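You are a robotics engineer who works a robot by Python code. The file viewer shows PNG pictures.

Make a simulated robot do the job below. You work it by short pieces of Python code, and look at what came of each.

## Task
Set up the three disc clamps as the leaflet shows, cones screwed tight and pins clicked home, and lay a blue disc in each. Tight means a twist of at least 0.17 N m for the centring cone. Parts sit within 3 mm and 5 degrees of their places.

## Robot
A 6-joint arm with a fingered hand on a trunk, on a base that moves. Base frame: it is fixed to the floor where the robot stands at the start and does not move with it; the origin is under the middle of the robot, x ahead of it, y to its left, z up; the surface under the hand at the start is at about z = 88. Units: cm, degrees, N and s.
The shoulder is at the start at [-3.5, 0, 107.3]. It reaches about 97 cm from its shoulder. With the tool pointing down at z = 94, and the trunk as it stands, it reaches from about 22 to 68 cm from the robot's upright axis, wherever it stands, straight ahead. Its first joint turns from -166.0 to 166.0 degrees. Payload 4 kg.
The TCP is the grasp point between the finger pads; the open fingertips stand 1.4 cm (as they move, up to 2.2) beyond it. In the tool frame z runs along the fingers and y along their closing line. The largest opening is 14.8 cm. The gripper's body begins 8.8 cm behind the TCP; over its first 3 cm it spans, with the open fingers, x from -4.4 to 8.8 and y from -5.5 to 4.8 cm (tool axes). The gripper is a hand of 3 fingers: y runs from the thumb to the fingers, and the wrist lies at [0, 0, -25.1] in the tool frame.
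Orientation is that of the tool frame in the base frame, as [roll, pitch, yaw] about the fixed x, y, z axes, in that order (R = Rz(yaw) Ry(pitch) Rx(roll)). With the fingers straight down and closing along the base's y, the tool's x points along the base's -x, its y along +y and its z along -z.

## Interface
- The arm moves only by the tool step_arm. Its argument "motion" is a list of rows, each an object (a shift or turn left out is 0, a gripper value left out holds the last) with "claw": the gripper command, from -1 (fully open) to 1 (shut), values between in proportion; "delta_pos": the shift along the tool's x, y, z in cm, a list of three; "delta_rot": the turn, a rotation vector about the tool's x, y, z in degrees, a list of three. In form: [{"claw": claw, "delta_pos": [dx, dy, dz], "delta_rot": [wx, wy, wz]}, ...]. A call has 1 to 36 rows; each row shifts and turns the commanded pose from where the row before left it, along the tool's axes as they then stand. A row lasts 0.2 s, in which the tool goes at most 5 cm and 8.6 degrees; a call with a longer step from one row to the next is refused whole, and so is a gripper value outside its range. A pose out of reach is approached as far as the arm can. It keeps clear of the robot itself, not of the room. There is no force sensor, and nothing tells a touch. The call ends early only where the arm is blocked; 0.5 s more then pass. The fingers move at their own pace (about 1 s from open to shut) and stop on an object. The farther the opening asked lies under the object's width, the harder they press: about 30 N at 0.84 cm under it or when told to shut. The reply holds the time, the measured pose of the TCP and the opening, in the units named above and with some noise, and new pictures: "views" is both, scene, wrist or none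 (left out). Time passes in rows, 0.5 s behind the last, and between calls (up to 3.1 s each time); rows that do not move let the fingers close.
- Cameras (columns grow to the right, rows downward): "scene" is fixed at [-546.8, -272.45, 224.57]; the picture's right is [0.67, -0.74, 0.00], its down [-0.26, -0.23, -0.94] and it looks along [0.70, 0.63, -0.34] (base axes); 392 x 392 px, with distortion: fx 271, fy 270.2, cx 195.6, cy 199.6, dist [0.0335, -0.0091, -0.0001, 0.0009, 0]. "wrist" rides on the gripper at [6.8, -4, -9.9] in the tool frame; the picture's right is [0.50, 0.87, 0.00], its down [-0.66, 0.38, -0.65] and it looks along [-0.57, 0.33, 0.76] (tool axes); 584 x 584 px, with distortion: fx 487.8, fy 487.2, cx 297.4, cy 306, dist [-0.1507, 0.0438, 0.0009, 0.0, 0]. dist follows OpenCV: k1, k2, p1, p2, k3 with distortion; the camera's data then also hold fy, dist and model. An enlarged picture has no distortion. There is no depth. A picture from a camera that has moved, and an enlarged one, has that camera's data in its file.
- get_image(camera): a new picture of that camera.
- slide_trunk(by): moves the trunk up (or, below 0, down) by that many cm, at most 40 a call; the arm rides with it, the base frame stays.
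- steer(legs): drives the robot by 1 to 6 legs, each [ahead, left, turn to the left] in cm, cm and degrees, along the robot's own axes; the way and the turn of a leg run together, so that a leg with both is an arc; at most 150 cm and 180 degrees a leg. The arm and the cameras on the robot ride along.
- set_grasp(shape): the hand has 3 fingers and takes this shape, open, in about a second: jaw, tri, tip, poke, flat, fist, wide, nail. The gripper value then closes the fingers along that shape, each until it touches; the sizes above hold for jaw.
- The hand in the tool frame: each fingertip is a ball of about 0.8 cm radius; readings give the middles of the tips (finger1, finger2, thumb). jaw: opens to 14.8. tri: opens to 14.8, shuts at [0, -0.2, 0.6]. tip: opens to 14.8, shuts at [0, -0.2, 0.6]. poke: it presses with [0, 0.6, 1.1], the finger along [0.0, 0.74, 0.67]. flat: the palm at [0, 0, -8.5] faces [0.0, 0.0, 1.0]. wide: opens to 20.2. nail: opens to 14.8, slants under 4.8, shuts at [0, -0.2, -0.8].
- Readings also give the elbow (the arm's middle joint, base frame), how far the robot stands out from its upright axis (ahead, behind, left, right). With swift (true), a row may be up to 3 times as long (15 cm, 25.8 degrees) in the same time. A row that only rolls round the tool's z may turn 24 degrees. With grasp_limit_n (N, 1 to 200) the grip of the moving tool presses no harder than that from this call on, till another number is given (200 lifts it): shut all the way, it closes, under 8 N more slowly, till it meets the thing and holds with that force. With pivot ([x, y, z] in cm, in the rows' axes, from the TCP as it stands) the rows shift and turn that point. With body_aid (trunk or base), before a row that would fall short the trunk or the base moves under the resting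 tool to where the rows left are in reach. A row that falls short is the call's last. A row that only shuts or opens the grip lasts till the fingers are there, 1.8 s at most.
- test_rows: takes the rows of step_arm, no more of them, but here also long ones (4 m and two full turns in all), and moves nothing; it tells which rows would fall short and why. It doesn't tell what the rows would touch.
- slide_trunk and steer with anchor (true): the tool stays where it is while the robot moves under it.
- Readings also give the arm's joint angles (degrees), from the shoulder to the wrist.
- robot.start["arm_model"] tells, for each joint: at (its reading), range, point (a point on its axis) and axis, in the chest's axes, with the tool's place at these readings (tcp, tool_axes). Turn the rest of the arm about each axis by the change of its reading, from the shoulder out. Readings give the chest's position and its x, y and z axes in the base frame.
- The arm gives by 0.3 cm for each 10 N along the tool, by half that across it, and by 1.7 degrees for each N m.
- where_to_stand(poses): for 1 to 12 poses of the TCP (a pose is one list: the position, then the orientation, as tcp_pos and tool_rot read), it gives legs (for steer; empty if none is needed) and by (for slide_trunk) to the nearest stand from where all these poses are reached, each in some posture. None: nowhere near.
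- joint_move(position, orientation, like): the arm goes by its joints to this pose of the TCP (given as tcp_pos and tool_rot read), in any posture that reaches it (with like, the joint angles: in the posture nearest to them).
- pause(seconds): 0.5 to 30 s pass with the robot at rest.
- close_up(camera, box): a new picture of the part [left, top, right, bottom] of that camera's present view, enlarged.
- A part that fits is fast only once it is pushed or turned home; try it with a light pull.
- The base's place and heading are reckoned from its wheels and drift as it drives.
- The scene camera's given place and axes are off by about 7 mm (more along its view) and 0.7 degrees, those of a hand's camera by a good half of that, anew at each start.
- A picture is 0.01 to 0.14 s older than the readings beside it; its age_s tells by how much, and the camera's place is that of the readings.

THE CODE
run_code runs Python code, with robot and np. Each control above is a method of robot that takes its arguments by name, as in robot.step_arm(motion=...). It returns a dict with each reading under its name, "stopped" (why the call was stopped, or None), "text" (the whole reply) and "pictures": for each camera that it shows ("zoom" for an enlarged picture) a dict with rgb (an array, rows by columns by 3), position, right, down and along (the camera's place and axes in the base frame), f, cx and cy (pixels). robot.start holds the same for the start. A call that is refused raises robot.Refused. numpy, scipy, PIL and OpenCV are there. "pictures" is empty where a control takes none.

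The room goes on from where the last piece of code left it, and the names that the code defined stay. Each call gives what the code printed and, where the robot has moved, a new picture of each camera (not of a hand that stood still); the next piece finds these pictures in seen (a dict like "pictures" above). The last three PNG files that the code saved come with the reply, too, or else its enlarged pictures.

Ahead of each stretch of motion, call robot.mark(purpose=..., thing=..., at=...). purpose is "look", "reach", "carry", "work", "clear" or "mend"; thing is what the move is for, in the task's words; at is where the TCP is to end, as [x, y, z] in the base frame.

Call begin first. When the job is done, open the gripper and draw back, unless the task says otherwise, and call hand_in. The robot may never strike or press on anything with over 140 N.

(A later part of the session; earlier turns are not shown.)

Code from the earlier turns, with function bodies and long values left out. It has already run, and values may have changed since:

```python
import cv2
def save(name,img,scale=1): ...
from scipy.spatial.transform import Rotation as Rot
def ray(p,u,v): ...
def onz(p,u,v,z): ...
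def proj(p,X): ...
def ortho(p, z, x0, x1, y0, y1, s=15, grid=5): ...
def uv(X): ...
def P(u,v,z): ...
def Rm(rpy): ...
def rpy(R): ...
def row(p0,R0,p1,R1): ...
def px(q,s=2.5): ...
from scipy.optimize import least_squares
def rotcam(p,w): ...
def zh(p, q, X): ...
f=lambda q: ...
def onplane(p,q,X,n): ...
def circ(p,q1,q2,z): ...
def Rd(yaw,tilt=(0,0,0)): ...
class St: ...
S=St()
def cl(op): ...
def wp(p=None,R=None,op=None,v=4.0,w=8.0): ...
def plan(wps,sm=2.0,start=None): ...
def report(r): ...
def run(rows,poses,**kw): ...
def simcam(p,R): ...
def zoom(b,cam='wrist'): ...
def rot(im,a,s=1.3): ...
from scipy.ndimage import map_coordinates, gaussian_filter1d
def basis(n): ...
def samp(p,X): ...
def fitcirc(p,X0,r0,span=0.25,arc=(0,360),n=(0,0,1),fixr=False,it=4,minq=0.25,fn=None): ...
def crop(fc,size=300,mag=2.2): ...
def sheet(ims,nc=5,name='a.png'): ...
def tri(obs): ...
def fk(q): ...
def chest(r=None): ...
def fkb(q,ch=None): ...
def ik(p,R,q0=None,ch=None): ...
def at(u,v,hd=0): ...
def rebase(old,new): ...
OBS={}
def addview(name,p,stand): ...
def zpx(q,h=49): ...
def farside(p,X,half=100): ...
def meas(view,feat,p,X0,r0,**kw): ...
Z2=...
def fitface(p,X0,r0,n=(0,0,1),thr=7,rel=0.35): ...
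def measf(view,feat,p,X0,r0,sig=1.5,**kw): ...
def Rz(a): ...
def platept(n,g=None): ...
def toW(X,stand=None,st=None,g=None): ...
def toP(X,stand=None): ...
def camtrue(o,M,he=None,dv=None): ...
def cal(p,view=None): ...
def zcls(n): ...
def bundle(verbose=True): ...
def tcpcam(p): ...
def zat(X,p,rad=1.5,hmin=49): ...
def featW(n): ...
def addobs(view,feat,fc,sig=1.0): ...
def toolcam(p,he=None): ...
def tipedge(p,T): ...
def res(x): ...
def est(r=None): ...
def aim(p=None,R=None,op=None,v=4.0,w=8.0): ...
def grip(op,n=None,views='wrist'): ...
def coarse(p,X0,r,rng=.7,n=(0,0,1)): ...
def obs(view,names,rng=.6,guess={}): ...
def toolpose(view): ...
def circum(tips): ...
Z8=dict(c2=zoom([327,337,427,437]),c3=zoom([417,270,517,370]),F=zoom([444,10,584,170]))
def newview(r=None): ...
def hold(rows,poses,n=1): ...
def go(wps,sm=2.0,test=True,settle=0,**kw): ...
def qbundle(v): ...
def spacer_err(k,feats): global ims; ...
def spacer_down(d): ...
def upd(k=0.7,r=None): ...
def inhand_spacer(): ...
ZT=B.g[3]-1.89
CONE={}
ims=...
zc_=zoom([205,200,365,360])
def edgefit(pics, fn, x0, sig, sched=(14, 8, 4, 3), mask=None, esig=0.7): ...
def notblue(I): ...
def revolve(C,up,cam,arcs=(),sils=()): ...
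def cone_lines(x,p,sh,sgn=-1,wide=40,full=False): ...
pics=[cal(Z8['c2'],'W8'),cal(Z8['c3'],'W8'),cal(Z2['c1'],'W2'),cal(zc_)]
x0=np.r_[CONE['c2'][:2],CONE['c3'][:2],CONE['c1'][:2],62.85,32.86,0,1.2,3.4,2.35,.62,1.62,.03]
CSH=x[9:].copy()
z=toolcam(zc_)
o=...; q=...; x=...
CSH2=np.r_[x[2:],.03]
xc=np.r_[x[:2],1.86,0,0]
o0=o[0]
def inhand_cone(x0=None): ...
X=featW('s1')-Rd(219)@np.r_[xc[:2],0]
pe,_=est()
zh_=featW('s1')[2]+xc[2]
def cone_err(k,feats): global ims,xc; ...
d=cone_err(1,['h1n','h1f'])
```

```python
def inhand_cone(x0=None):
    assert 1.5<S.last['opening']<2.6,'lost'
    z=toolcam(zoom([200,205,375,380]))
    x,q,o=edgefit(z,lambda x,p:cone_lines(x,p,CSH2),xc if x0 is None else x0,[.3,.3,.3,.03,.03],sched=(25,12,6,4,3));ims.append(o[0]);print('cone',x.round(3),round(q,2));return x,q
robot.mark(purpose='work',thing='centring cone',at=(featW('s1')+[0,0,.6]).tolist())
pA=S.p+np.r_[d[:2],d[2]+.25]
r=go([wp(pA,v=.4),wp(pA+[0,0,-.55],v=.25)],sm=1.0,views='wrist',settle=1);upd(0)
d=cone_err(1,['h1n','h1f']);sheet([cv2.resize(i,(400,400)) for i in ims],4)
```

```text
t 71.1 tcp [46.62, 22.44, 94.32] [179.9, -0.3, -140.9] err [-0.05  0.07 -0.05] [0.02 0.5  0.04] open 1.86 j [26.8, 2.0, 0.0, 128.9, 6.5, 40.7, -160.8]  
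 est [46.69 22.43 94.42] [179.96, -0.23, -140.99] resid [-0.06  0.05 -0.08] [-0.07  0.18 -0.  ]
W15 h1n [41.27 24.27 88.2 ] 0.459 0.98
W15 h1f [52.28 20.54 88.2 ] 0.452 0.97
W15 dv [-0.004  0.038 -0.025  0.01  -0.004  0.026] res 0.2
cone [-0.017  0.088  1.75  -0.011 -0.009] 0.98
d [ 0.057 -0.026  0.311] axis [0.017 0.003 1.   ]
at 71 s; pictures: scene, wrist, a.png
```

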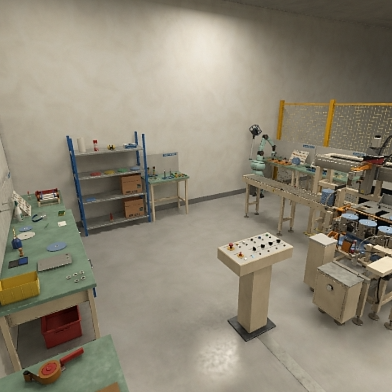

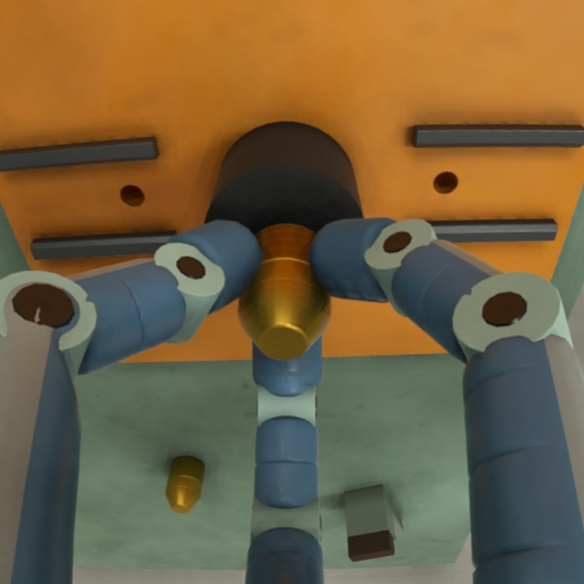

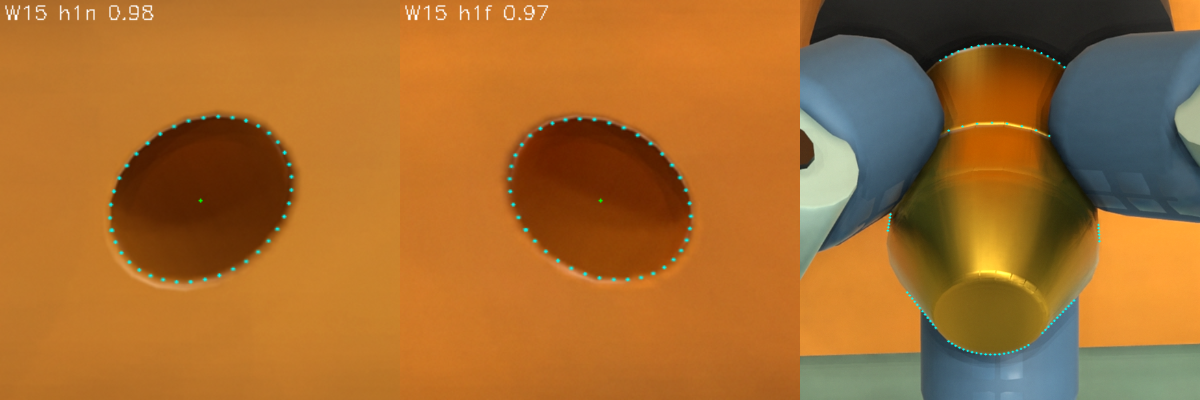

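```python
r=go([wp(S.p+[0.03,-.01,-.5],v=.25)],sm=1.0,views='wrist');upd(0)
d=cone_err(1,['h1n','h1f']);sheet([cv2.resize(i,(300,300)) for i in ims],4)
```

```text
t 71.9 tcp [46.78, 22.32, 94.11] [-180.0, -0.1, -140.9] err [ 0.08 -0.04  0.24] [0.07 0.28 0.04] open 1.86 j [26.8, 2.4, 0.0, 129.1, 6.7, 39.9, -161.1]  
 est [46.74 22.37 94.11] [-179.91, -0.05, -140.96] resid [-0.04 -0.    0.12] [-0.04 -0.09  0.02]
W16 h1n [41.22 24.25 88.2 ] 0.457 0.99
W16 h1f [52.19 20.54 88.2 ] 0.451 0.96
W16 dv [ 0.045  0.02   0.026  0.015 -0.026 -0.009] res 0.1
cone [-0.052  0.09   1.735  0.02  -0.014] 0.96
d [ 0.006 -0.017  0.628] axis [-0.008 -0.021  1.   ]
at 72 s; pictures: scene, wrist, a.png
```

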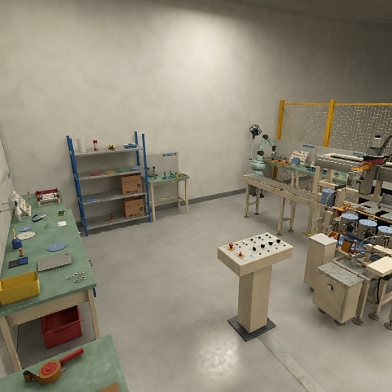

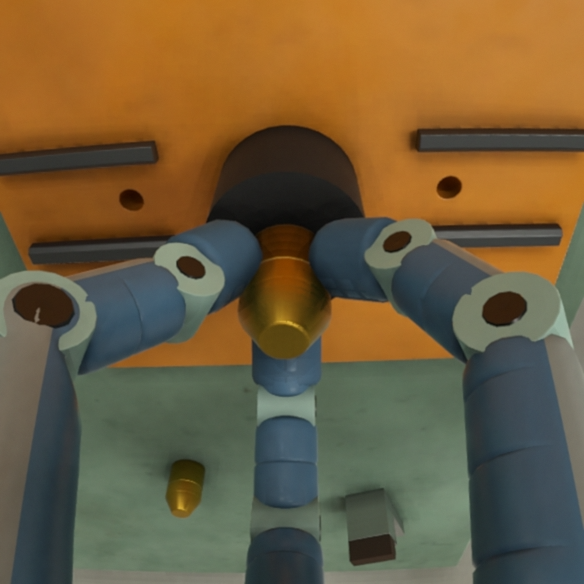

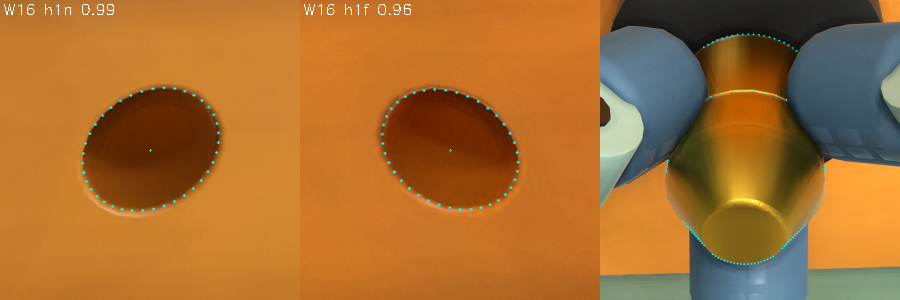

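```python
def twist(deg,piv=None,wmax=22.,views='wrist',op=None,**kw):
    n=int(np.ceil(abs(deg)/wmax+1.0));w=np.ones(n);w[0]=w[-1]=.5
    if n<=2: w[:]=1
    w=w/w.sum()*deg;c=S.claw if op is None else cl(op)
    rows=[dict(delta_rot=[0,0,float(a)],claw=c) for a in w]
    if piv is not None: kw['pivot']=[float(piv[0]),float(piv[1]),0.]
    r=robot.step_arm(motion=rows,views=views,**kw)
    R1=S.R@Rz(deg)
    if piv is not None: pv=np.r_[piv[:2],0];S.p=S.p+S.R@pv-R1@pv
    S.R=R1;S.claw=c;report(r)
    if r['stopped']: print(r['text']);raise RuntimeError('stopped')
    return r
try:
    r=twist(322,piv=[-.03,.09])
except robot.Refused as e:
    print('refused',e)
else:
    upd(0);v=newview();ims=[];xc,q=inhand_cone();pe,Re=est();print(featW('s1')-(pe+Re@xc[:3]));sheet([cv2.resize(i,(400,400)) for i in ims],4)
```

```text
t 75.6 tcp [46.66, 22.4, 93.98] [-179.9, -0.3, -103.1] err [-0.09 -0.    0.11] [-0.19  0.18 -0.16] open 1.86 j [26.7, 2.5, 0.0, 129.2, 6.6, 39.6, 161.2]  
 est [46.76 22.39 93.99] [-179.86, -0.23, -103.11] resid [-0.07 -0.02 -0.  ] [-0.18 -0.13 -0.13]
cone [-0.031  0.095  1.722  0.019 -0.016] 0.99
[0.09059768 0.00055908 0.73985657]
at 76 s; pictures: scene, wrist, a.png
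```

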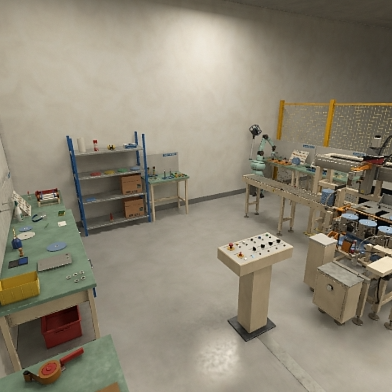

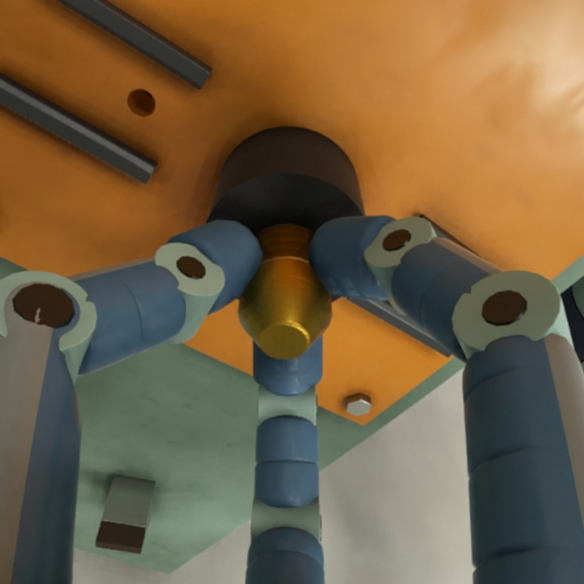

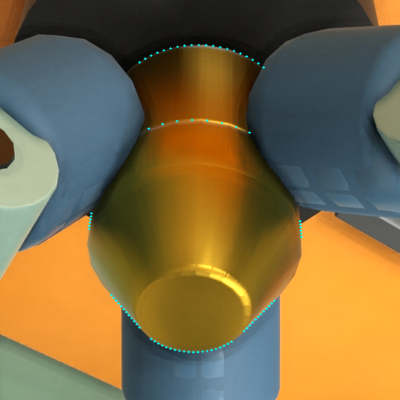

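```python
def rollrows(deg,c,dz=0,wmax=23.):
    s=np.sign(deg);a=abs(deg)-16;n=int(np.ceil(a/wmax))
    rows=[dict(delta_rot=[0,0,float(s*8)],claw=c)]+[dict(delta_rot=[0,0,float(s*a/n)],claw=c)]*n+[dict(delta_rot=[0,0,float(s*8)],claw=c)]
    if dz: rows[0]=dict(rows[0],delta_pos=[0,0,dz/2]);rows[-1]=dict(rows[-1],delta_pos=[0,0,dz/2])
    return rows
def stroke(back,fwd,dz,piv=(-.03,.09),**kw):
    rows=[dict(claw=cl(3.2))]+rollrows(-back,cl(3.2),dz)+[dict(claw=1.0)]+rollrows(fwd,1.0)
    r=robot.step_arm(motion=rows,views='wrist',pivot=[piv[0],piv[1],0.],**kw)
    R1=S.R@Rz(fwd-back);pv=np.r_[piv,0];S.p=S.p+S.R@pv-R1@pv+S.R@[0,0,dz];S.R=R1;S.claw=1.0;report(r)
    if r['stopped']: print(r['text']);raise RuntimeError('stopped')
    return r
def conedepth(k,feats):
    global ims,xc
    v=newview();ims=[];obs(v,feats,rng=.4);qbundle(v);xc,q=inhand_cone();tp,tR=toolpose(v);d=featW('s%d'%k)-(tp+tR@xc[:3])
    print('d',d.round(3),'yaw lag',np.degrees(Rot.from_matrix(S.R.T@tR).as_rotvec()[2]).round(2));return d
for i in range(3):
    r=stroke(322,322,.14);d=conedepth(1,['h1f'])
    if d[2]>1.17: break
sheet([cv2.resize(i,(300,300)) for i in ims],4)
```

```text
t 84.3 tcp [46.84, 22.28, 93.53] [-180.0, 0.0, -103.3] err [ 0.09 -0.12 -0.2 ] [ 0.13  0.21 -0.36] open 1.94 j [26.8, 3.0, 0.0, 129.2, 7.0, 39.2, 160.9]  
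W18 h1f [52.19 20.44 88.2 ] 0.452 1.0
W18 dv [ 0.057  0.094  0.046  0.048 -0.03  -0.002] res 0.2
cone [-0.101  0.162  1.519  0.021 -0.014] 1.0
d [ 0.002 -0.049  0.915] yaw lag 0.33
t 93.2 tcp [46.68, 22.28, 93.43] [179.8, 0.0, -103.0] err [-0.07 -0.12 -0.16] [ 0.17  0.4  -0.06] open 2.04 j [26.9, 3.3, 0.0, 129.3, 6.8, 39.1, 160.7]  
W19 h1f [52.18 20.54 88.2 ] 0.455 0.99
W19 dv [ 0.065  0.019  0.021  0.013 -0.031 -0.009] res 0.1
cone [-0.13   0.074  1.47   0.025 -0.011] 0.98
d [0.017 0.017 0.966] yaw lag 0.08
t 102.0 tcp [46.77, 22.47, 93.16] [179.8, 0.0, -103.2] err [ 0.02  0.07 -0.29] [ 0.17  0.4  -0.26] open 1.81 j [26.7, 3.6, 0.0, 129.2, 6.9, 38.9, 161.0]  
W20 h1f [52.23 20.54 88.2 ] 0.455 0.98
W20 dv [ 0.03   0.02   0.015  0.012 -0.015 -0.003] res 0.1
cone [-0.079  0.151  1.441  0.021 -0.009] 0.94
d [ 0.021 -0.01   1.095] yaw lag 0.23
at 102 s; pictures: scene, wrist, a.png
```

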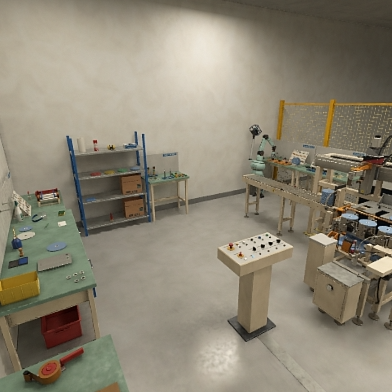

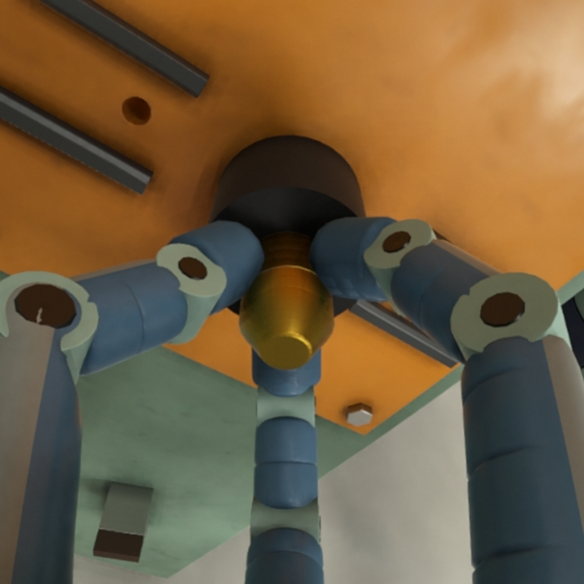

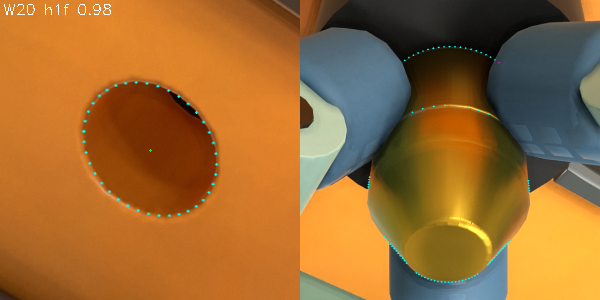

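```python
r=stroke(322,322,-.3,piv=(-.08,.11));d=conedepth(1,['h1f'])
sheet([cv2.resize(i,(400,400)) for i in ims],4)
```

```text
t 110.7 tcp [47.05, 21.81, 93.88] [-179.7, 0.1, -103.0] err [ 0.3  -0.59  0.13] [ 0.16 -0.11 -0.05] open 0.79 j [27.3, 3.1, 0.0, 128.8, 7.1, 39.3, 160.2]  
W21 h1f [52.14 20.5  88.2 ] 0.453 0.98
W21 dv [ 0.1    0.044  0.036  0.028 -0.045 -0.013] res 0.2
Traceback (most recent call last):
  File "code48", line 2, in <module>
    r=stroke(322,322,-.3,piv=(-.08,.11));d=conedepth(1,['h1f'])
                                           ~~~~~~~~~^^^^^^^^^^^
  File "code47", line 15, in conedepth
    v=newview();ims=[];obs(v,feats,rng=.4);qbundle(v);xc,q=inhand_cone();tp,tR=toolpose(v);d=featW('s%d'%k)-(tp+tR@xc[:3])
                                                           ~~~~~~~~~~~^^
  File "code44", line 3, in inhand_cone
    assert 1.5<S.last['opening']<2.6,'lost'
           ^^^^^^^^^^^^^^^^^^^^^^^^^
AssertionError: lost
at 111 s; pictures: scene, wrist, 231_zoom.png
```

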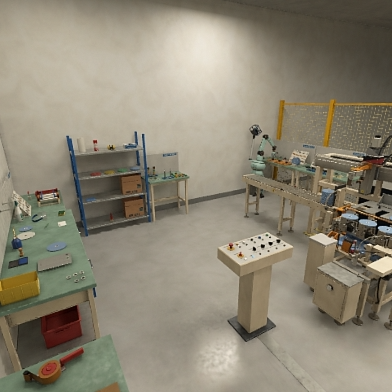

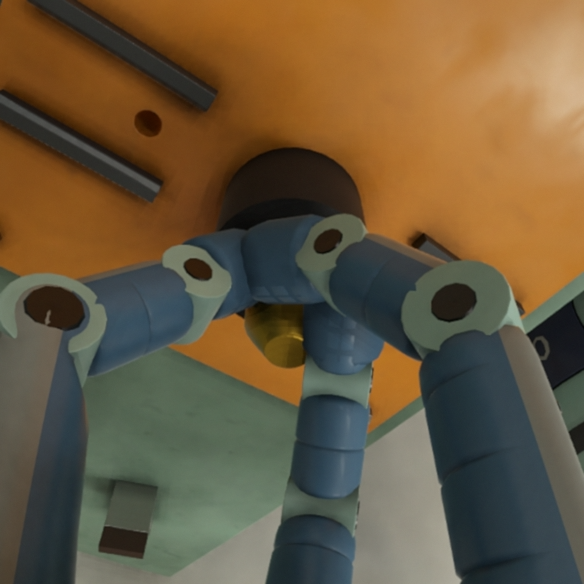

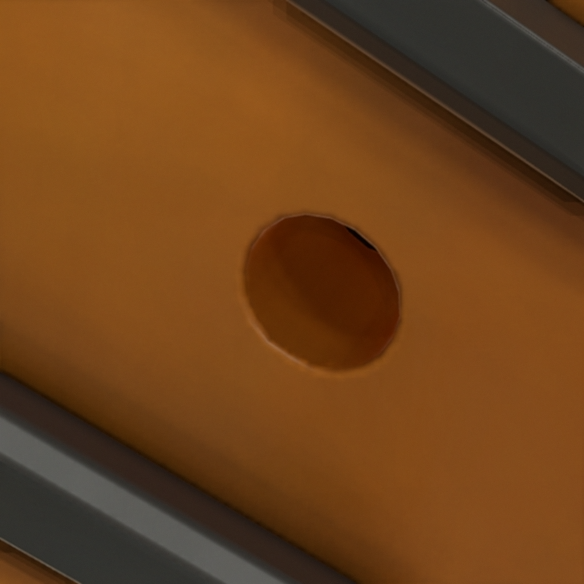

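```python
print(S.last['fingertips'])
r=grip(3.4);upd(0)
def conefree(k,feats):
    global ims
    v=newview();ims=[];obs(v,feats,rng=.4);qbundle(v);tp,tR=toolpose(v)
    z=toolcam(zoom([200,205,375,380]));x0=np.r_[tR.T@(featW('s%d'%k)-[0,0,1.2]-tp),0,0]
    x,q,o=edgefit(z,lambda x,p:cone_lines(x,p,CSH2,full=True,wide=60),x0,[.3,.3,.3,.03,.03],sched=(20,12,6,4,3));ims.append(o[0]);ims.append(z['rgb'])
    d=featW('s%d'%k)-(tp+tR@x[:3]);print('cone',x.round(3),round(q,2),'d',d.round(3),'yaw lag',np.degrees(Rot.from_matrix(S.R.T@tR).as_rotvec()[2]).round(2));return x,d
x,d=conefree(1,['h1f']);sheet([cv2.resize(i,(584,584)) for i in ims[1:]],4)
```

```text
[[0.8, -0.83, -0.12], [1.46, 0.88, -0.85], [-0.01, -1.11, 0.45]]
t 112.0 tcp [46.69, 22.36, 93.68] [179.9, 0.0, -103.0] err [-0.06 -0.04 -0.07] [ 0.15  0.3  -0.06] open 3.62 j [26.8, 2.9, 0.0, 129.1, 6.7, 39.7, 160.9]  
 tips [[2.19, 1.26, 0.61], [-2.28, 1.31, 0.62], [0.01, -2.46, 0.58]]
 est [46.67 22.35 93.78] [179.84, -0.05, -102.98] resid [-0.16 -0.06 -0.09] [0.1  0.15 0.03]
W22 h1f [52.23 20.53 88.2 ] 0.455 0.99
W22 dv [ 0.023  0.032  0.017  0.019 -0.013 -0.001] res 0.1
cone [-0.038  0.008  1.982  0.028 -0.008] 0.87 d [0.004 0.025 1.131] yaw lag 0.02
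at 112 s; pictures: scene, wrist, a.png
```

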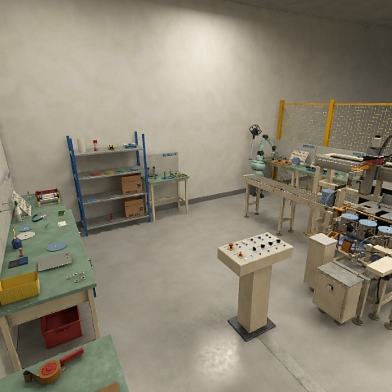

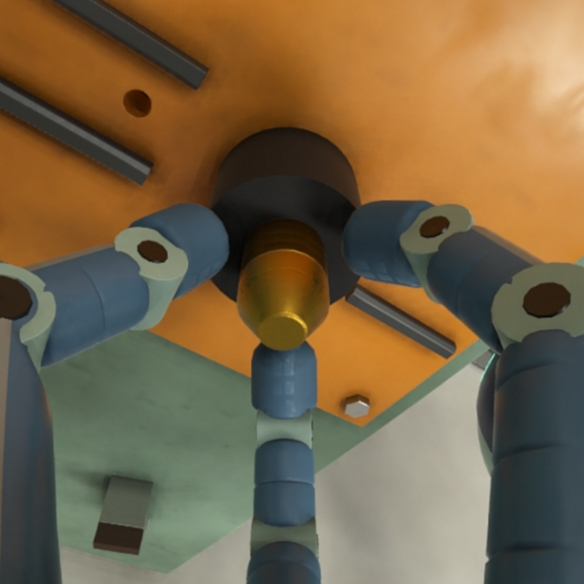

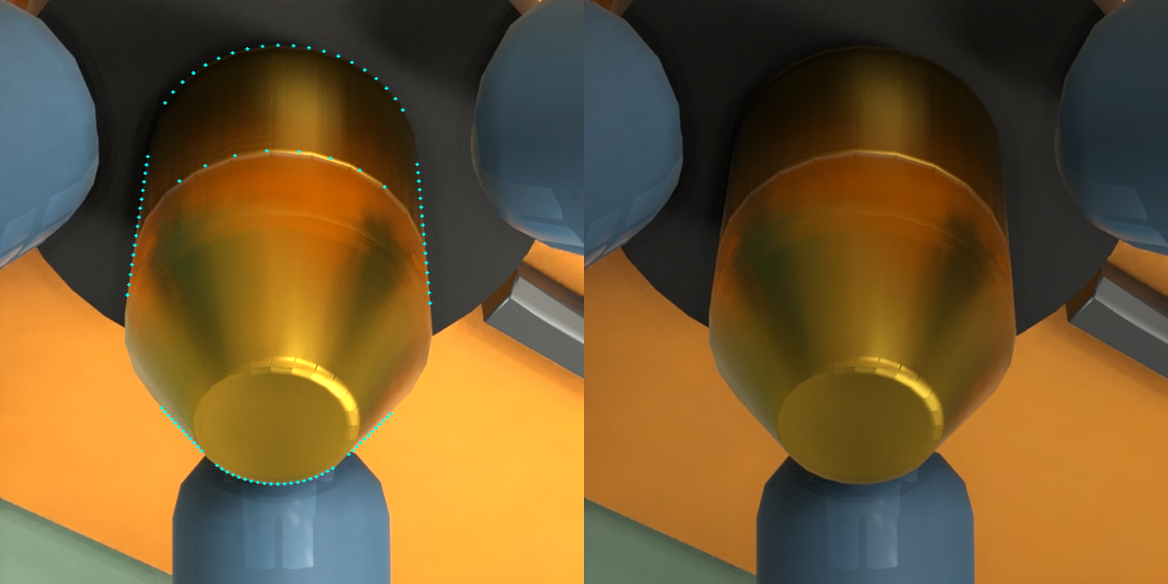

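```python
def lag(k,feats):
    global ims
    v=newview();ims=[]
    import io,contextlib
    with contextlib.redirect_stdout(io.StringIO()): obs(v,feats,rng=.4);qbundle(v)
    tp,tR=toolpose(v);qc,_=ik(S.p,S.R);j=S.last['joint angles'];t=np.array(S.last['fingertips'])
    az=np.degrees(np.arctan2(t[:,1],t[:,0]))-[30,150,-90]
    print('  yaw lag',np.degrees(Rot.from_matrix(S.R.T@tR).as_rotvec()[2]).round(2),'j7-cmd',round(j[6]-qc[6],2),'tip az',az.round(1),'n',len([1 for k_ in OBS if k_[0]==v]))
    return zoom([200,205,375,380])['rgb']
pv=(-.04,.05)
r=stroke(36,16.5,0.05,piv=pv) if False else None
rows=rollrows(-30,cl(3.4))+[dict(claw=1.0)]
r=robot.step_arm(motion=rows,views='wrist');S.R=S.R@Rz(-30);S.claw=1.0;report(r)
seq=[lag(1,['h1f'])]
for a in (8,8):
    r=twist(a,piv=pv);seq.append(lag(1,['h1f']))
sheet(seq,3)
```

```text
t 114.1 tcp [46.66, 22.37, 93.69] [179.8, -0.1, -73.2] err [-0.09 -0.03 -0.06] [-0.03  0.37 -0.26] open 2.1 j [26.7, 2.8, 0.0, 129.2, 6.5, 39.6, 131.4]  
  yaw lag 0.3 j7-cmd 0.5 tip az [ 0.1 -0.1  1.4] n 1
t 115.0 tcp [46.74, 22.45, 93.75] [179.8, 0.1, -80.8] err [-0.    0.06 -0.  ] [0.2  0.42 0.15] open 2.08 j [26.6, 2.8, 0.0, 129.2, 6.6, 39.7, 139.0]  
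  yaw lag -0.1 j7-cmd 0.2 tip az [-3.4 -8.4  1.4] n 1
t 115.8 tcp [46.73, 22.57, 93.71] [179.6, 0.0, -88.6] err [-0.01  0.19 -0.04] [0.12 0.61 0.34] open 2.07 j [26.6, 2.8, 0.0, 129.2, 6.6, 39.8, 146.9]  
  yaw lag -0.35 j7-cmd 0.2 tip az [-12.  -13.3   1.4] n 1
at 116 s; pictures: scene, wrist, a.png
```

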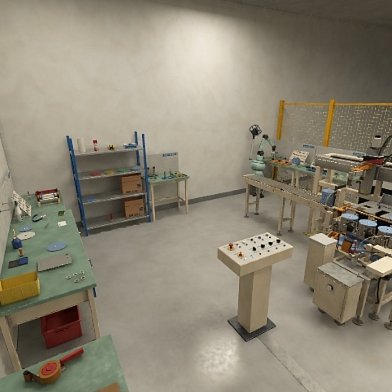

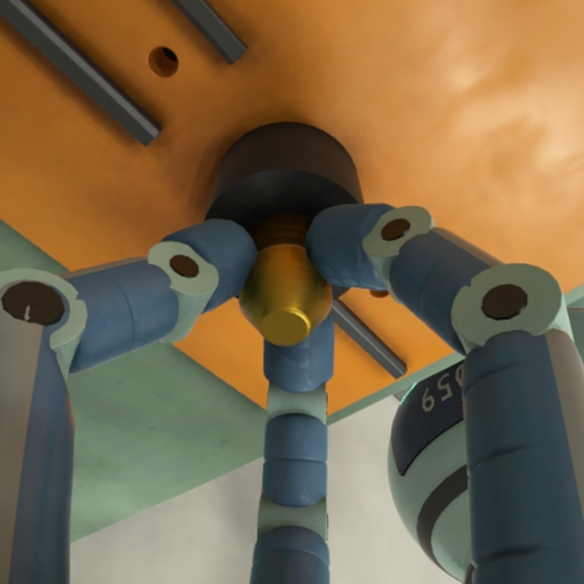

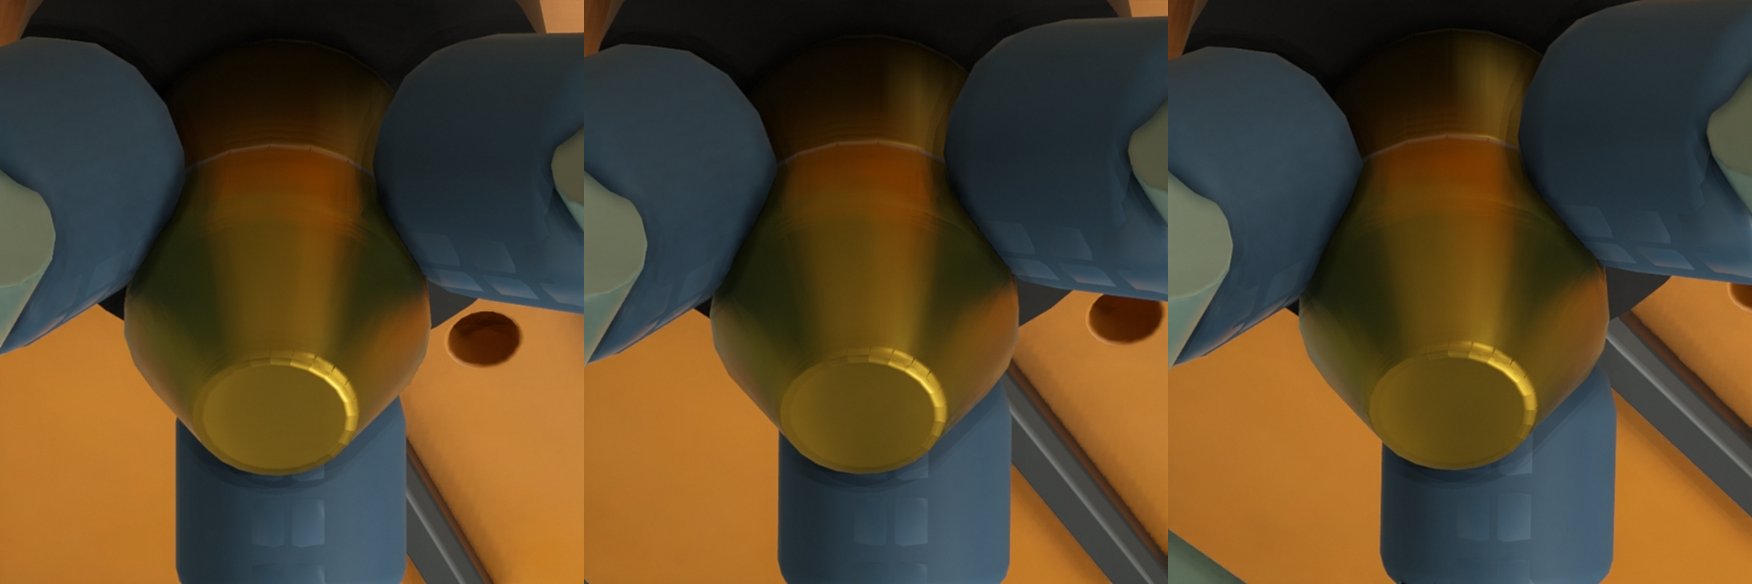

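```python
r=twist(8,piv=pv);seq=[lag(1,['h1f'])];print(r['fingertips'])
robot.mark(purpose='clear',thing='centring cone',at=[46.8,22.4,99])
r=grip(3.6);seq.append(lag(1,['h1f']))
sheet([cv2.resize(i,(450,450)) for i in seq],3)
```

```text
t 116.6 tcp [46.69, 22.45, 93.66] [-179.9, -0.1, -96.4] err [-0.04  0.07 -0.09] [0.02 0.12 0.54] open 2.08 j [26.6, 2.7, 0.0, 129.4, 6.8, 39.2, 154.5]  
  yaw lag -0.5 j7-cmd -0.3 tip az [-12.7 -14.    1.4] n 1
[[1.61, 0.5, 0.48], [-1.16, 1.12, 0.55], [0.04, -1.68, 0.52]]
t 117.7 tcp [46.71, 22.41, 93.86] [-179.9, -0.1, -97.0] err [-0.02  0.03  0.11] [ 0.02  0.12 -0.06] open 3.57 j [26.9, 2.8, 0.0, 129.3, 6.8, 39.3, 154.8]  
 tips [[2.24, 1.24, 0.58], [-2.28, 1.4, 0.61], [-0.05, -2.59, 0.54]]
  yaw lag 0.16 j7-cmd 0.0 tip az [-1.  -1.6 -1.1] n 1
at 118 s; pictures: scene, wrist, a.png
```

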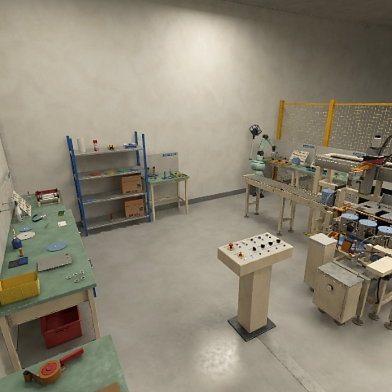

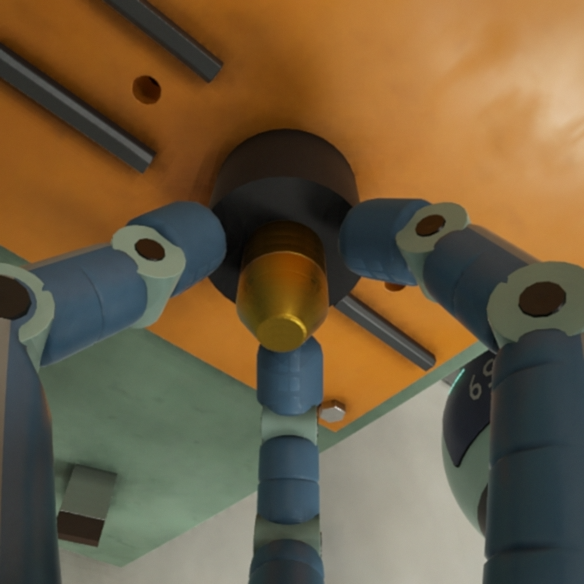

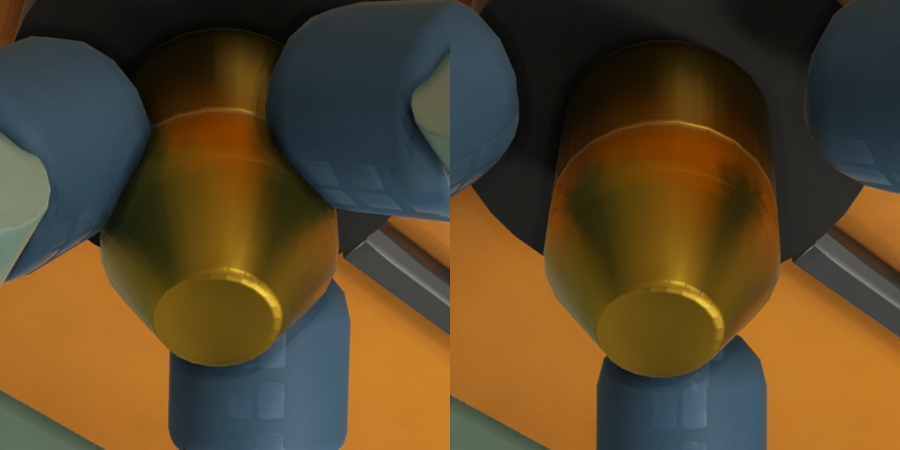

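```python
r=go([wp(S.p+[0,0,4.5],v=3)],sm=1.0,views='none')
def fetch_cone(n,yaws,via):
    global xc,ims
    X=CONE[n];robot.mark(purpose='reach',thing='centring cone',at=[X[0],X[1],88.2])
    r=go([aim(via,Rd(yaws[0]),op=4.2),aim([X[0],X[1],95],Rd(yaws[1]-6)),aim([X[0],X[1],88.2],Rd(yaws[1]),v=2)],views='wrist');upd()
    z=toolcam(zoom([200,205,375,380]));x,q,o=edgefit(z,lambda x,p:cone_lines(x,p,CSH2,full=True,wide=60),[0,0,1.88,0,0],[.3,.3,.3,.03,.03],sched=(30,20,12,6,4,3));print(x.round(2),q);ims=[o[0]]
    assert q>.6 and np.hypot(x[0],x[1])<.4
    r=grip(None);xc,q=inhand_cone(np.array([0,.08,1.85,0,0]));assert q>.6
S.Er=np.radians([.1,.28,-.05]);S.Ep=np.array([0,.03,.08])
fetch_cone('c3',(-20,50),[54,31,98.5]);sheet([cv2.resize(i,(300,300)) for i in ims],3)
```

```text
t 118.6 tcp [46.75, 22.33, 98.31] [-179.9, -0.1, -97.0] err [ 0.02 -0.05  0.06] [ 0.02  0.12 -0.06] open 3.51 j [27.3, -2.2, 0.0, 126.2, 6.0, 47.3, 155.6]  
t 123.8 tcp [61.32, 40.47, 88.09] [-179.8, 0.1, 50.0] err [-0.07  0.13 -0.03] [ 0.15  0.5  -0.05] open 4.03 j [-3.5, 21.2, 0.0, 109.8, -0.9, 39.5, 43.7]  
 est [61.34 40.4  88.11] [-179.83, 0.08, 50.01] resid [-0.05  0.03 -0.09] [0.05 0.18 0.01]
[-0.1   0.2   1.96  0.02 -0.02] 0.875
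t 125.5 tcp [61.31, 40.47, 88.08] [-179.9, 0.1, 50.0] err [-0.08  0.13 -0.04] [ 0.09  0.42 -0.05] open 1.94 j [-3.5, 21.2, 0.0, 109.9, -0.9, 39.5, 43.7]  
 tips [[1.5, 0.86, 0.52], [-1.43, 0.82, 0.54], [0.05, -1.49, 0.49]]
cone [0.03  0.102 1.726 0.012 0.016] 0.99
at 126 s; pictures: scene, wrist, a.png
```

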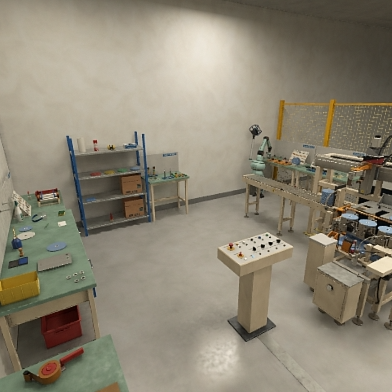

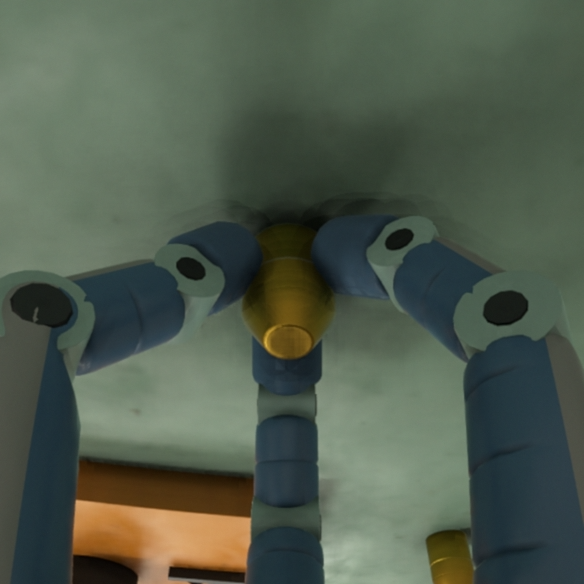

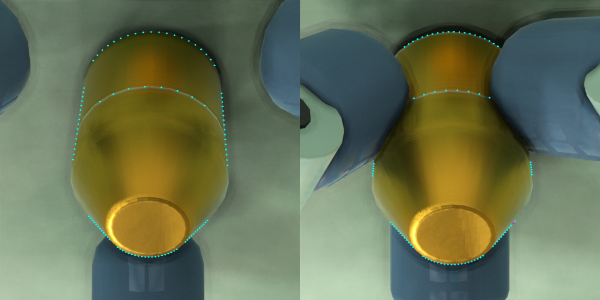

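```python
def yaw_for(X,j7,y0):
    q,_=ik(np.array(X),Rd(y0),[50,10,0,110,8,50,0]);return y0+(q[6]-j7)
def place_cone(k,yawmid,via,feats):
    Xs=featW('s%d'%k);y=yaw_for(Xs+[0,0,1.2],-165,60);print('yaw',y)
    X=Xs-Rd(y)@np.r_[xc[:2],0];pe,Re=est();zh_=Xs[2]+xc[2];y0=rpy(Re)[2]
    robot.mark(purpose='carry',thing='centring cone',at=[X[0],X[1],zh_])
    r=go([aim([pe[0],pe[1],95],Rd(y0+12),v=3),aim(via,Rd(yawmid)),aim([X[0],X[1],zh_+3],Rd(y)),aim([X[0],X[1],zh_+.7],Rd(y),v=1.2)],views='wrist',settle=1);upd()
    return cone_err(k,feats)
d=place_cone(2,115,[54,26,100.5],['h2n']);sheet([cv2.resize(i,(300,300)) for i in ims],3)
```

```text
yaw 191.1
t 130.8 tcp [40.16, 2.37, 95.41] [179.9, 0.1, -168.9] err [ 0.04 -0.02 -0.01] [ 0.23  0.25 -0.05] open 1.93 j [56.4, 14.0, 0.0, 113.4, 11.1, 47.9, -165.1]  
 est [40.04  2.37 95.41] [179.86, 0.05, -168.89] resid [-0.05 -0.06 -0.03] [ 0.14 -0.02  0.01]
W28 h2n [34.43  4.28 88.2 ] 0.456 0.93
W28 dv [ 0.09   0.077  0.033  0.044 -0.043 -0.015] res 0.2
cone [0.03  0.119 1.578 0.011 0.024] 0.9
d [-0.017 -0.036 -0.761] axis [-0.016  0.019  1.   ]
at 131 s; pictures: scene, wrist, a.png
```

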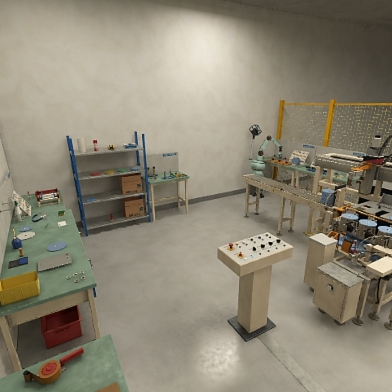

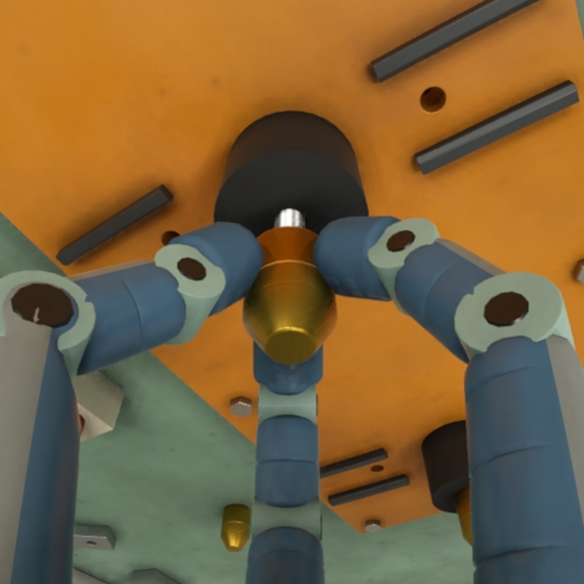

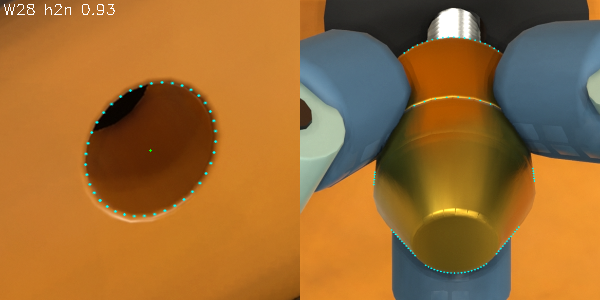

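```python
def tipaz():
    t=np.array(S.last['fingertips']);return np.degrees(np.arctan2(t[:,1],t[:,0]))-[30,150,-90]
def start_cone(k,d,f0,f1):
    robot.mark(purpose='work',thing='centring cone',at=(featW('s%d'%k)+[0,0,.7]).tolist())
    pA=S.p+np.r_[d[:2],d[2]+.2]
    r=go([wp(pA,v=.5),wp(pA+[0,0,-1.0],v=.35)],sm=1.0,views='wrist');upd(0)
    d=conedepth(k,f0);assert .5<d[2]<.8
    r=twist(330,piv=xc[:2]);d=conedepth(k,f1);print(tipaz().round(1));assert tipaz()[:2].mean()>-6
    return d
d=start_cone(2,d,['h2n'],['h2n','h2f'])
print(S.p)
for i in range(2):
    r=stroke(330,330,(S.p[2]-93.85) if i==0 else 0,piv=(-.03,.09));d=conedepth(2,['h2n','h2f']);print(tipaz().round(1))
sheet([cv2.resize(i,(300,300)) for i in ims],3)
```

```text
t 132.2 tcp [40.1, 2.43, 93.85] [179.8, 0.1, -168.9] err [-0.    0.08 -0.  ] [ 0.33  0.27 -0.05] open 1.93 j [56.1, 15.4, 0.0, 114.2, 11.5, 45.8, -165.4]  
 est [40.05  2.41 93.95] [179.73, 0.04, -168.88] resid [0.01 0.06 0.1 ] [0.23 0.02 0.02]
W29 h2n [34.51  4.4  88.2 ] 0.46 0.94
W29 dv [ 0.028 -0.005 -0.001 -0.002 -0.013 -0.006] res 0.1
cone [ 0.039  0.147  1.562  0.018 -0.003] 0.95
d [-0.019  0.008  0.592] yaw lag 0.02
t 135.8 tcp [40.18, 2.44, 93.89] [-179.9, 0.3, -138.9] err [0.02 0.04 0.04] [ 0.23  0.03 -0.05] open 1.9 j [56.1, 15.4, 0.0, 114.5, 11.7, 45.2, 164.4]  
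W30 h2n [34.35  4.44 88.2 ] 0.459 0.92
W30 h2f [45.3   0.53 88.2 ] 0.453 0.99
W30 dv [ 0.199  0.036 -0.028 -0.029 -0.322  0.647] res 2.3
cone [ 0.033  0.194  1.565  0.019 -0.014] 0.99
d [ 0.027 -0.014  0.745] yaw lag -0.62
[5.6 0.5 1.1]
[40.16358595  2.40253651 93.85493993]
t 145.2 tcp [40.04, 2.6, 93.75] [180.0, 0.2, -138.7] err [-0.12  0.2  -0.1 ] [0.24 0.18 0.15] open 1.84 j [56.0, 15.4, 0.0, 114.5, 11.7, 45.2, 164.5]  
W31 h2n [34.37  4.35 88.2 ] 0.461 0.94
W31 h2f [45.4   0.63 88.2 ] 0.454 0.97
W31 dv [ 0.141  0.063 -0.047  0.021 -0.036 -0.05 ] res 0.4
cone [ 0.052  0.154  1.637  0.024 -0.014] 1.0
d [-0.005  0.001  0.864] yaw lag -0.05
[ 4.4  0.2 -2. ]
t 154.2 tcp [40.01, 2.55, 93.76] [179.9, 0.3, -139.1] err [-0.15  0.15 -0.09] [ 0.39  0.17 -0.25] open 2.03 j [56.1, 15.5, 0.0, 114.4, 11.7, 45.4, 164.5]  
W32 h2n [34.49  4.44 88.2 ] 0.461 0.91
W32 h2f [45.5   0.61 88.2 ] 0.454 0.97
W32 dv [ 0.048  0.036 -0.063 -0.027 -0.119  0.263] res 1.4
cone [ 0.007  0.173  1.773  0.022 -0.013] 0.96
d [ 0.007 -0.002  0.997] yaw lag -0.16
[3.5 0.2 1.5]
at 154 s; pictures: scene, wrist, a.png
```

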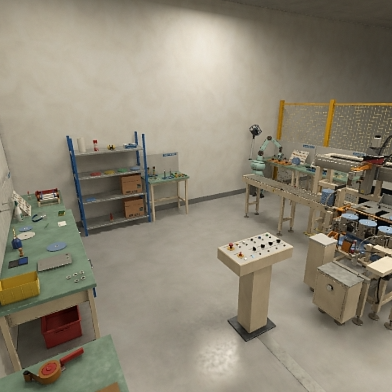

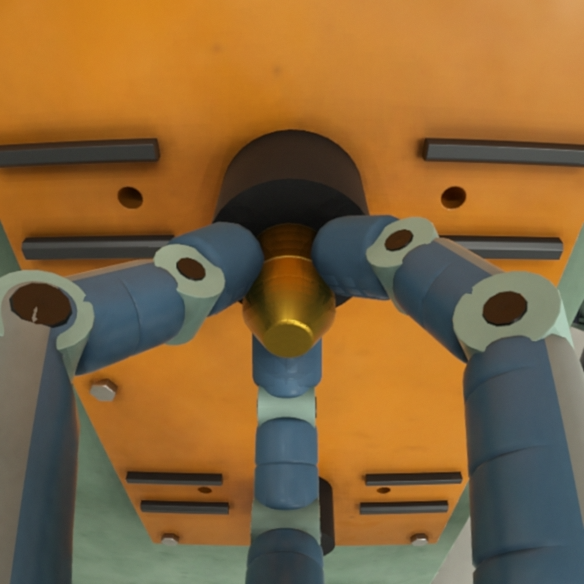

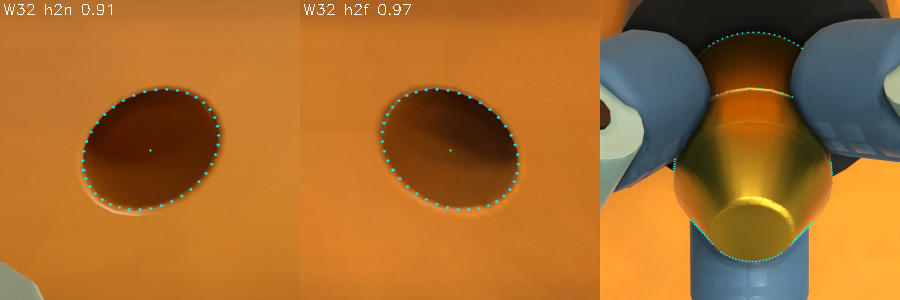

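```python
r=stroke(330,330,0,piv=(0,.13));d=conedepth(2,['h2n','h2f']);print(tipaz().round(1))
def feel(step=20,n=6,pv=(0,.12)):
    for i in range(n):
        az=tipaz()[:2].mean()
        if az<-7 or S.last['joint angles'][6]+step>169: break
        twist(step,piv=pv);print('  az',tipaz().round(1))
    return tipaz()[:2].mean()
if tipaz()[:2].mean()>-6:
    r=stroke(200,80,-.05,piv=(0,.13));print(tipaz().round(1))
    feel()
save('a.png',zoom([200,205,375,380])['rgb'],.6)
```

```text
t 163.3 tcp [40.27, 2.31, 93.9] [-179.9, 0.1, -139.1] err [ 0.11 -0.09  0.05] [ 0.1   0.18 -0.25] open 1.92 j [56.1, 15.4, 0.0, 114.4, 11.5, 45.3, 164.9]  
W33 h2n [34.42  4.24 88.2 ] 0.457 0.93
W33 h2f [45.31  0.41 88.2 ] 0.451 0.98
W33 dv [ 0.135  0.141  0.062  0.03  -0.241  0.386] res 2.1
cone [ 0.004  0.291  2.047  0.024 -0.016] 0.96
d [ 0.017 -0.008  1.156] yaw lag 0.0
[1.1 2.1 0.4]
t 169.1 tcp [39.97, 2.66, 94.05] [179.9, 0.0, -19.2] err [-0.15  0.04  0.15] [ 0.02  0.36 -0.35] open 2.11 j [55.9, 14.9, 0.0, 114.8, 11.3, 45.3, 45.2]  
[-1.3 -0.9 -1.8]
t 169.8 tcp [39.99, 2.62, 94.04] [-179.7, 0.0, -39.1] err [-0.17  0.02  0.14] [ 0.35  0.14 -0.25] open 2.1 j [56.1, 15.1, 0.0, 114.5, 11.7, 45.7, 64.8]  
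  az [-1.3 -0.9 -1.8]
t 170.5 tcp [40.0, 2.63, 94.02] [-179.9, 0.2, -59.0] err [-0.18  0.06  0.12] [ 0.34  0.34 -0.15] open 2.1 j [55.9, 15.1, 0.0, 114.6, 11.4, 45.5, 85.1]  
  az [-1.3 -4.3 -1.8]
t 171.2 tcp [40.01, 2.61, 94.02] [179.8, 0.1, -78.7] err [-0.19  0.08  0.12] [0.17 0.54 0.15] open 2.1 j [55.9, 15.2, 0.0, 114.4, 11.2, 45.6, 104.9]  
  az [-1.3 -4.3 -1.8]
t 172.0 tcp [40.13, 2.67, 93.99] [-180.0, -0.2, -99.1] err [-0.07  0.18  0.09] [-0.08  0.36 -0.25] open 2.16 j [55.8, 15.0, 0.0, 114.7, 11.2, 45.2, 125.3]  
  az [ -7.4 -12.8  -1.8]
at 172 s; pictures: scene, wrist, a.png
```

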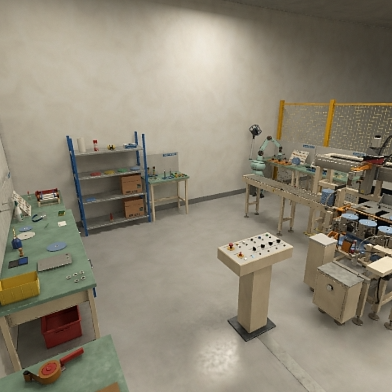

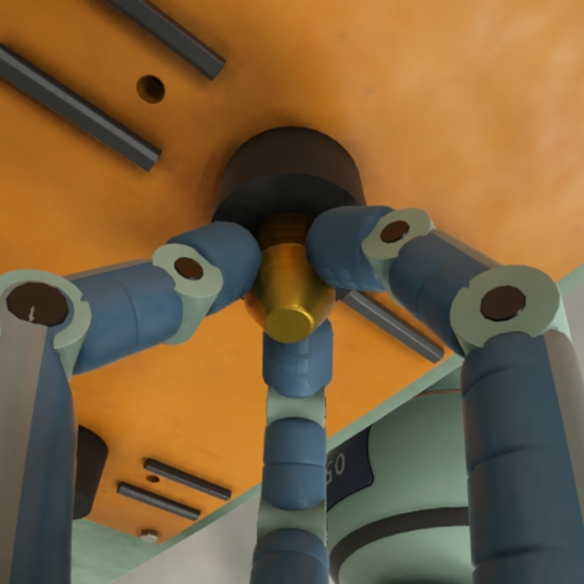

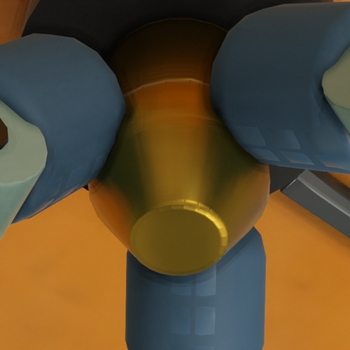

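```python
def vis(names,margin=25):
    p=cal(S.last['pictures']['wrist']);out=[]
    for n in names:
        q=proj(p,featW(n))[0]
        if margin<q[0]<584-margin and margin<q[1]<584-margin and (featW(n)-p['position'])@p['along']>5:
            pt=p['rgb'][int(q[1])-9:int(q[1])+10,int(q[0])-9:int(q[0])+10].astype(int)
            if np.mean(pt[...,0]>pt[...,2]+15)>.8: out.append(n)
    return out
HOLES=['h%d%s'%(k,s) for k in(1,2,3) for s in 'nf']
r=twist(14,piv=(0,.12));fs=vis(HOLES);print(fs);seq=[lag(2,fs)]
robot.mark(purpose='clear',thing='centring cone',at=[40,2.5,98.5])
r=grip(3.6);seq.append(lag(2,fs))
sheet([cv2.resize(i,(300,300)) for i in seq],3)
```

```text
t 172.7 tcp [40.13, 2.63, 93.99] [179.9, 0.0, -112.9] err [-0.06  0.17  0.09] [ 0.15  0.42 -0.05] open 2.16 j [55.9, 15.2, 0.0, 114.4, 11.3, 45.6, 138.9]  
['h1n', 'h2f']
  yaw lag -0.28 j7-cmd 0.2 tip az [ -7.4 -12.8  -1.8] n 2
t 174.5 tcp [40.13, 2.49, 93.98] [180.0, 0.1, -112.9] err [-0.06  0.03  0.08] [ 0.2   0.29 -0.05] open 3.72 j [56.0, 15.2, 0.0, 114.4, 11.4, 45.5, 138.8]  
 tips [[2.24, 1.2, 0.58], [-2.25, 1.29, 0.64], [0.02, -2.6, 0.61]]
  yaw lag 0.02 j7-cmd 0.1 tip az [-1.8  0.2  0.4] n 2
at 174 s; pictures: scene, wrist, a.png
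```

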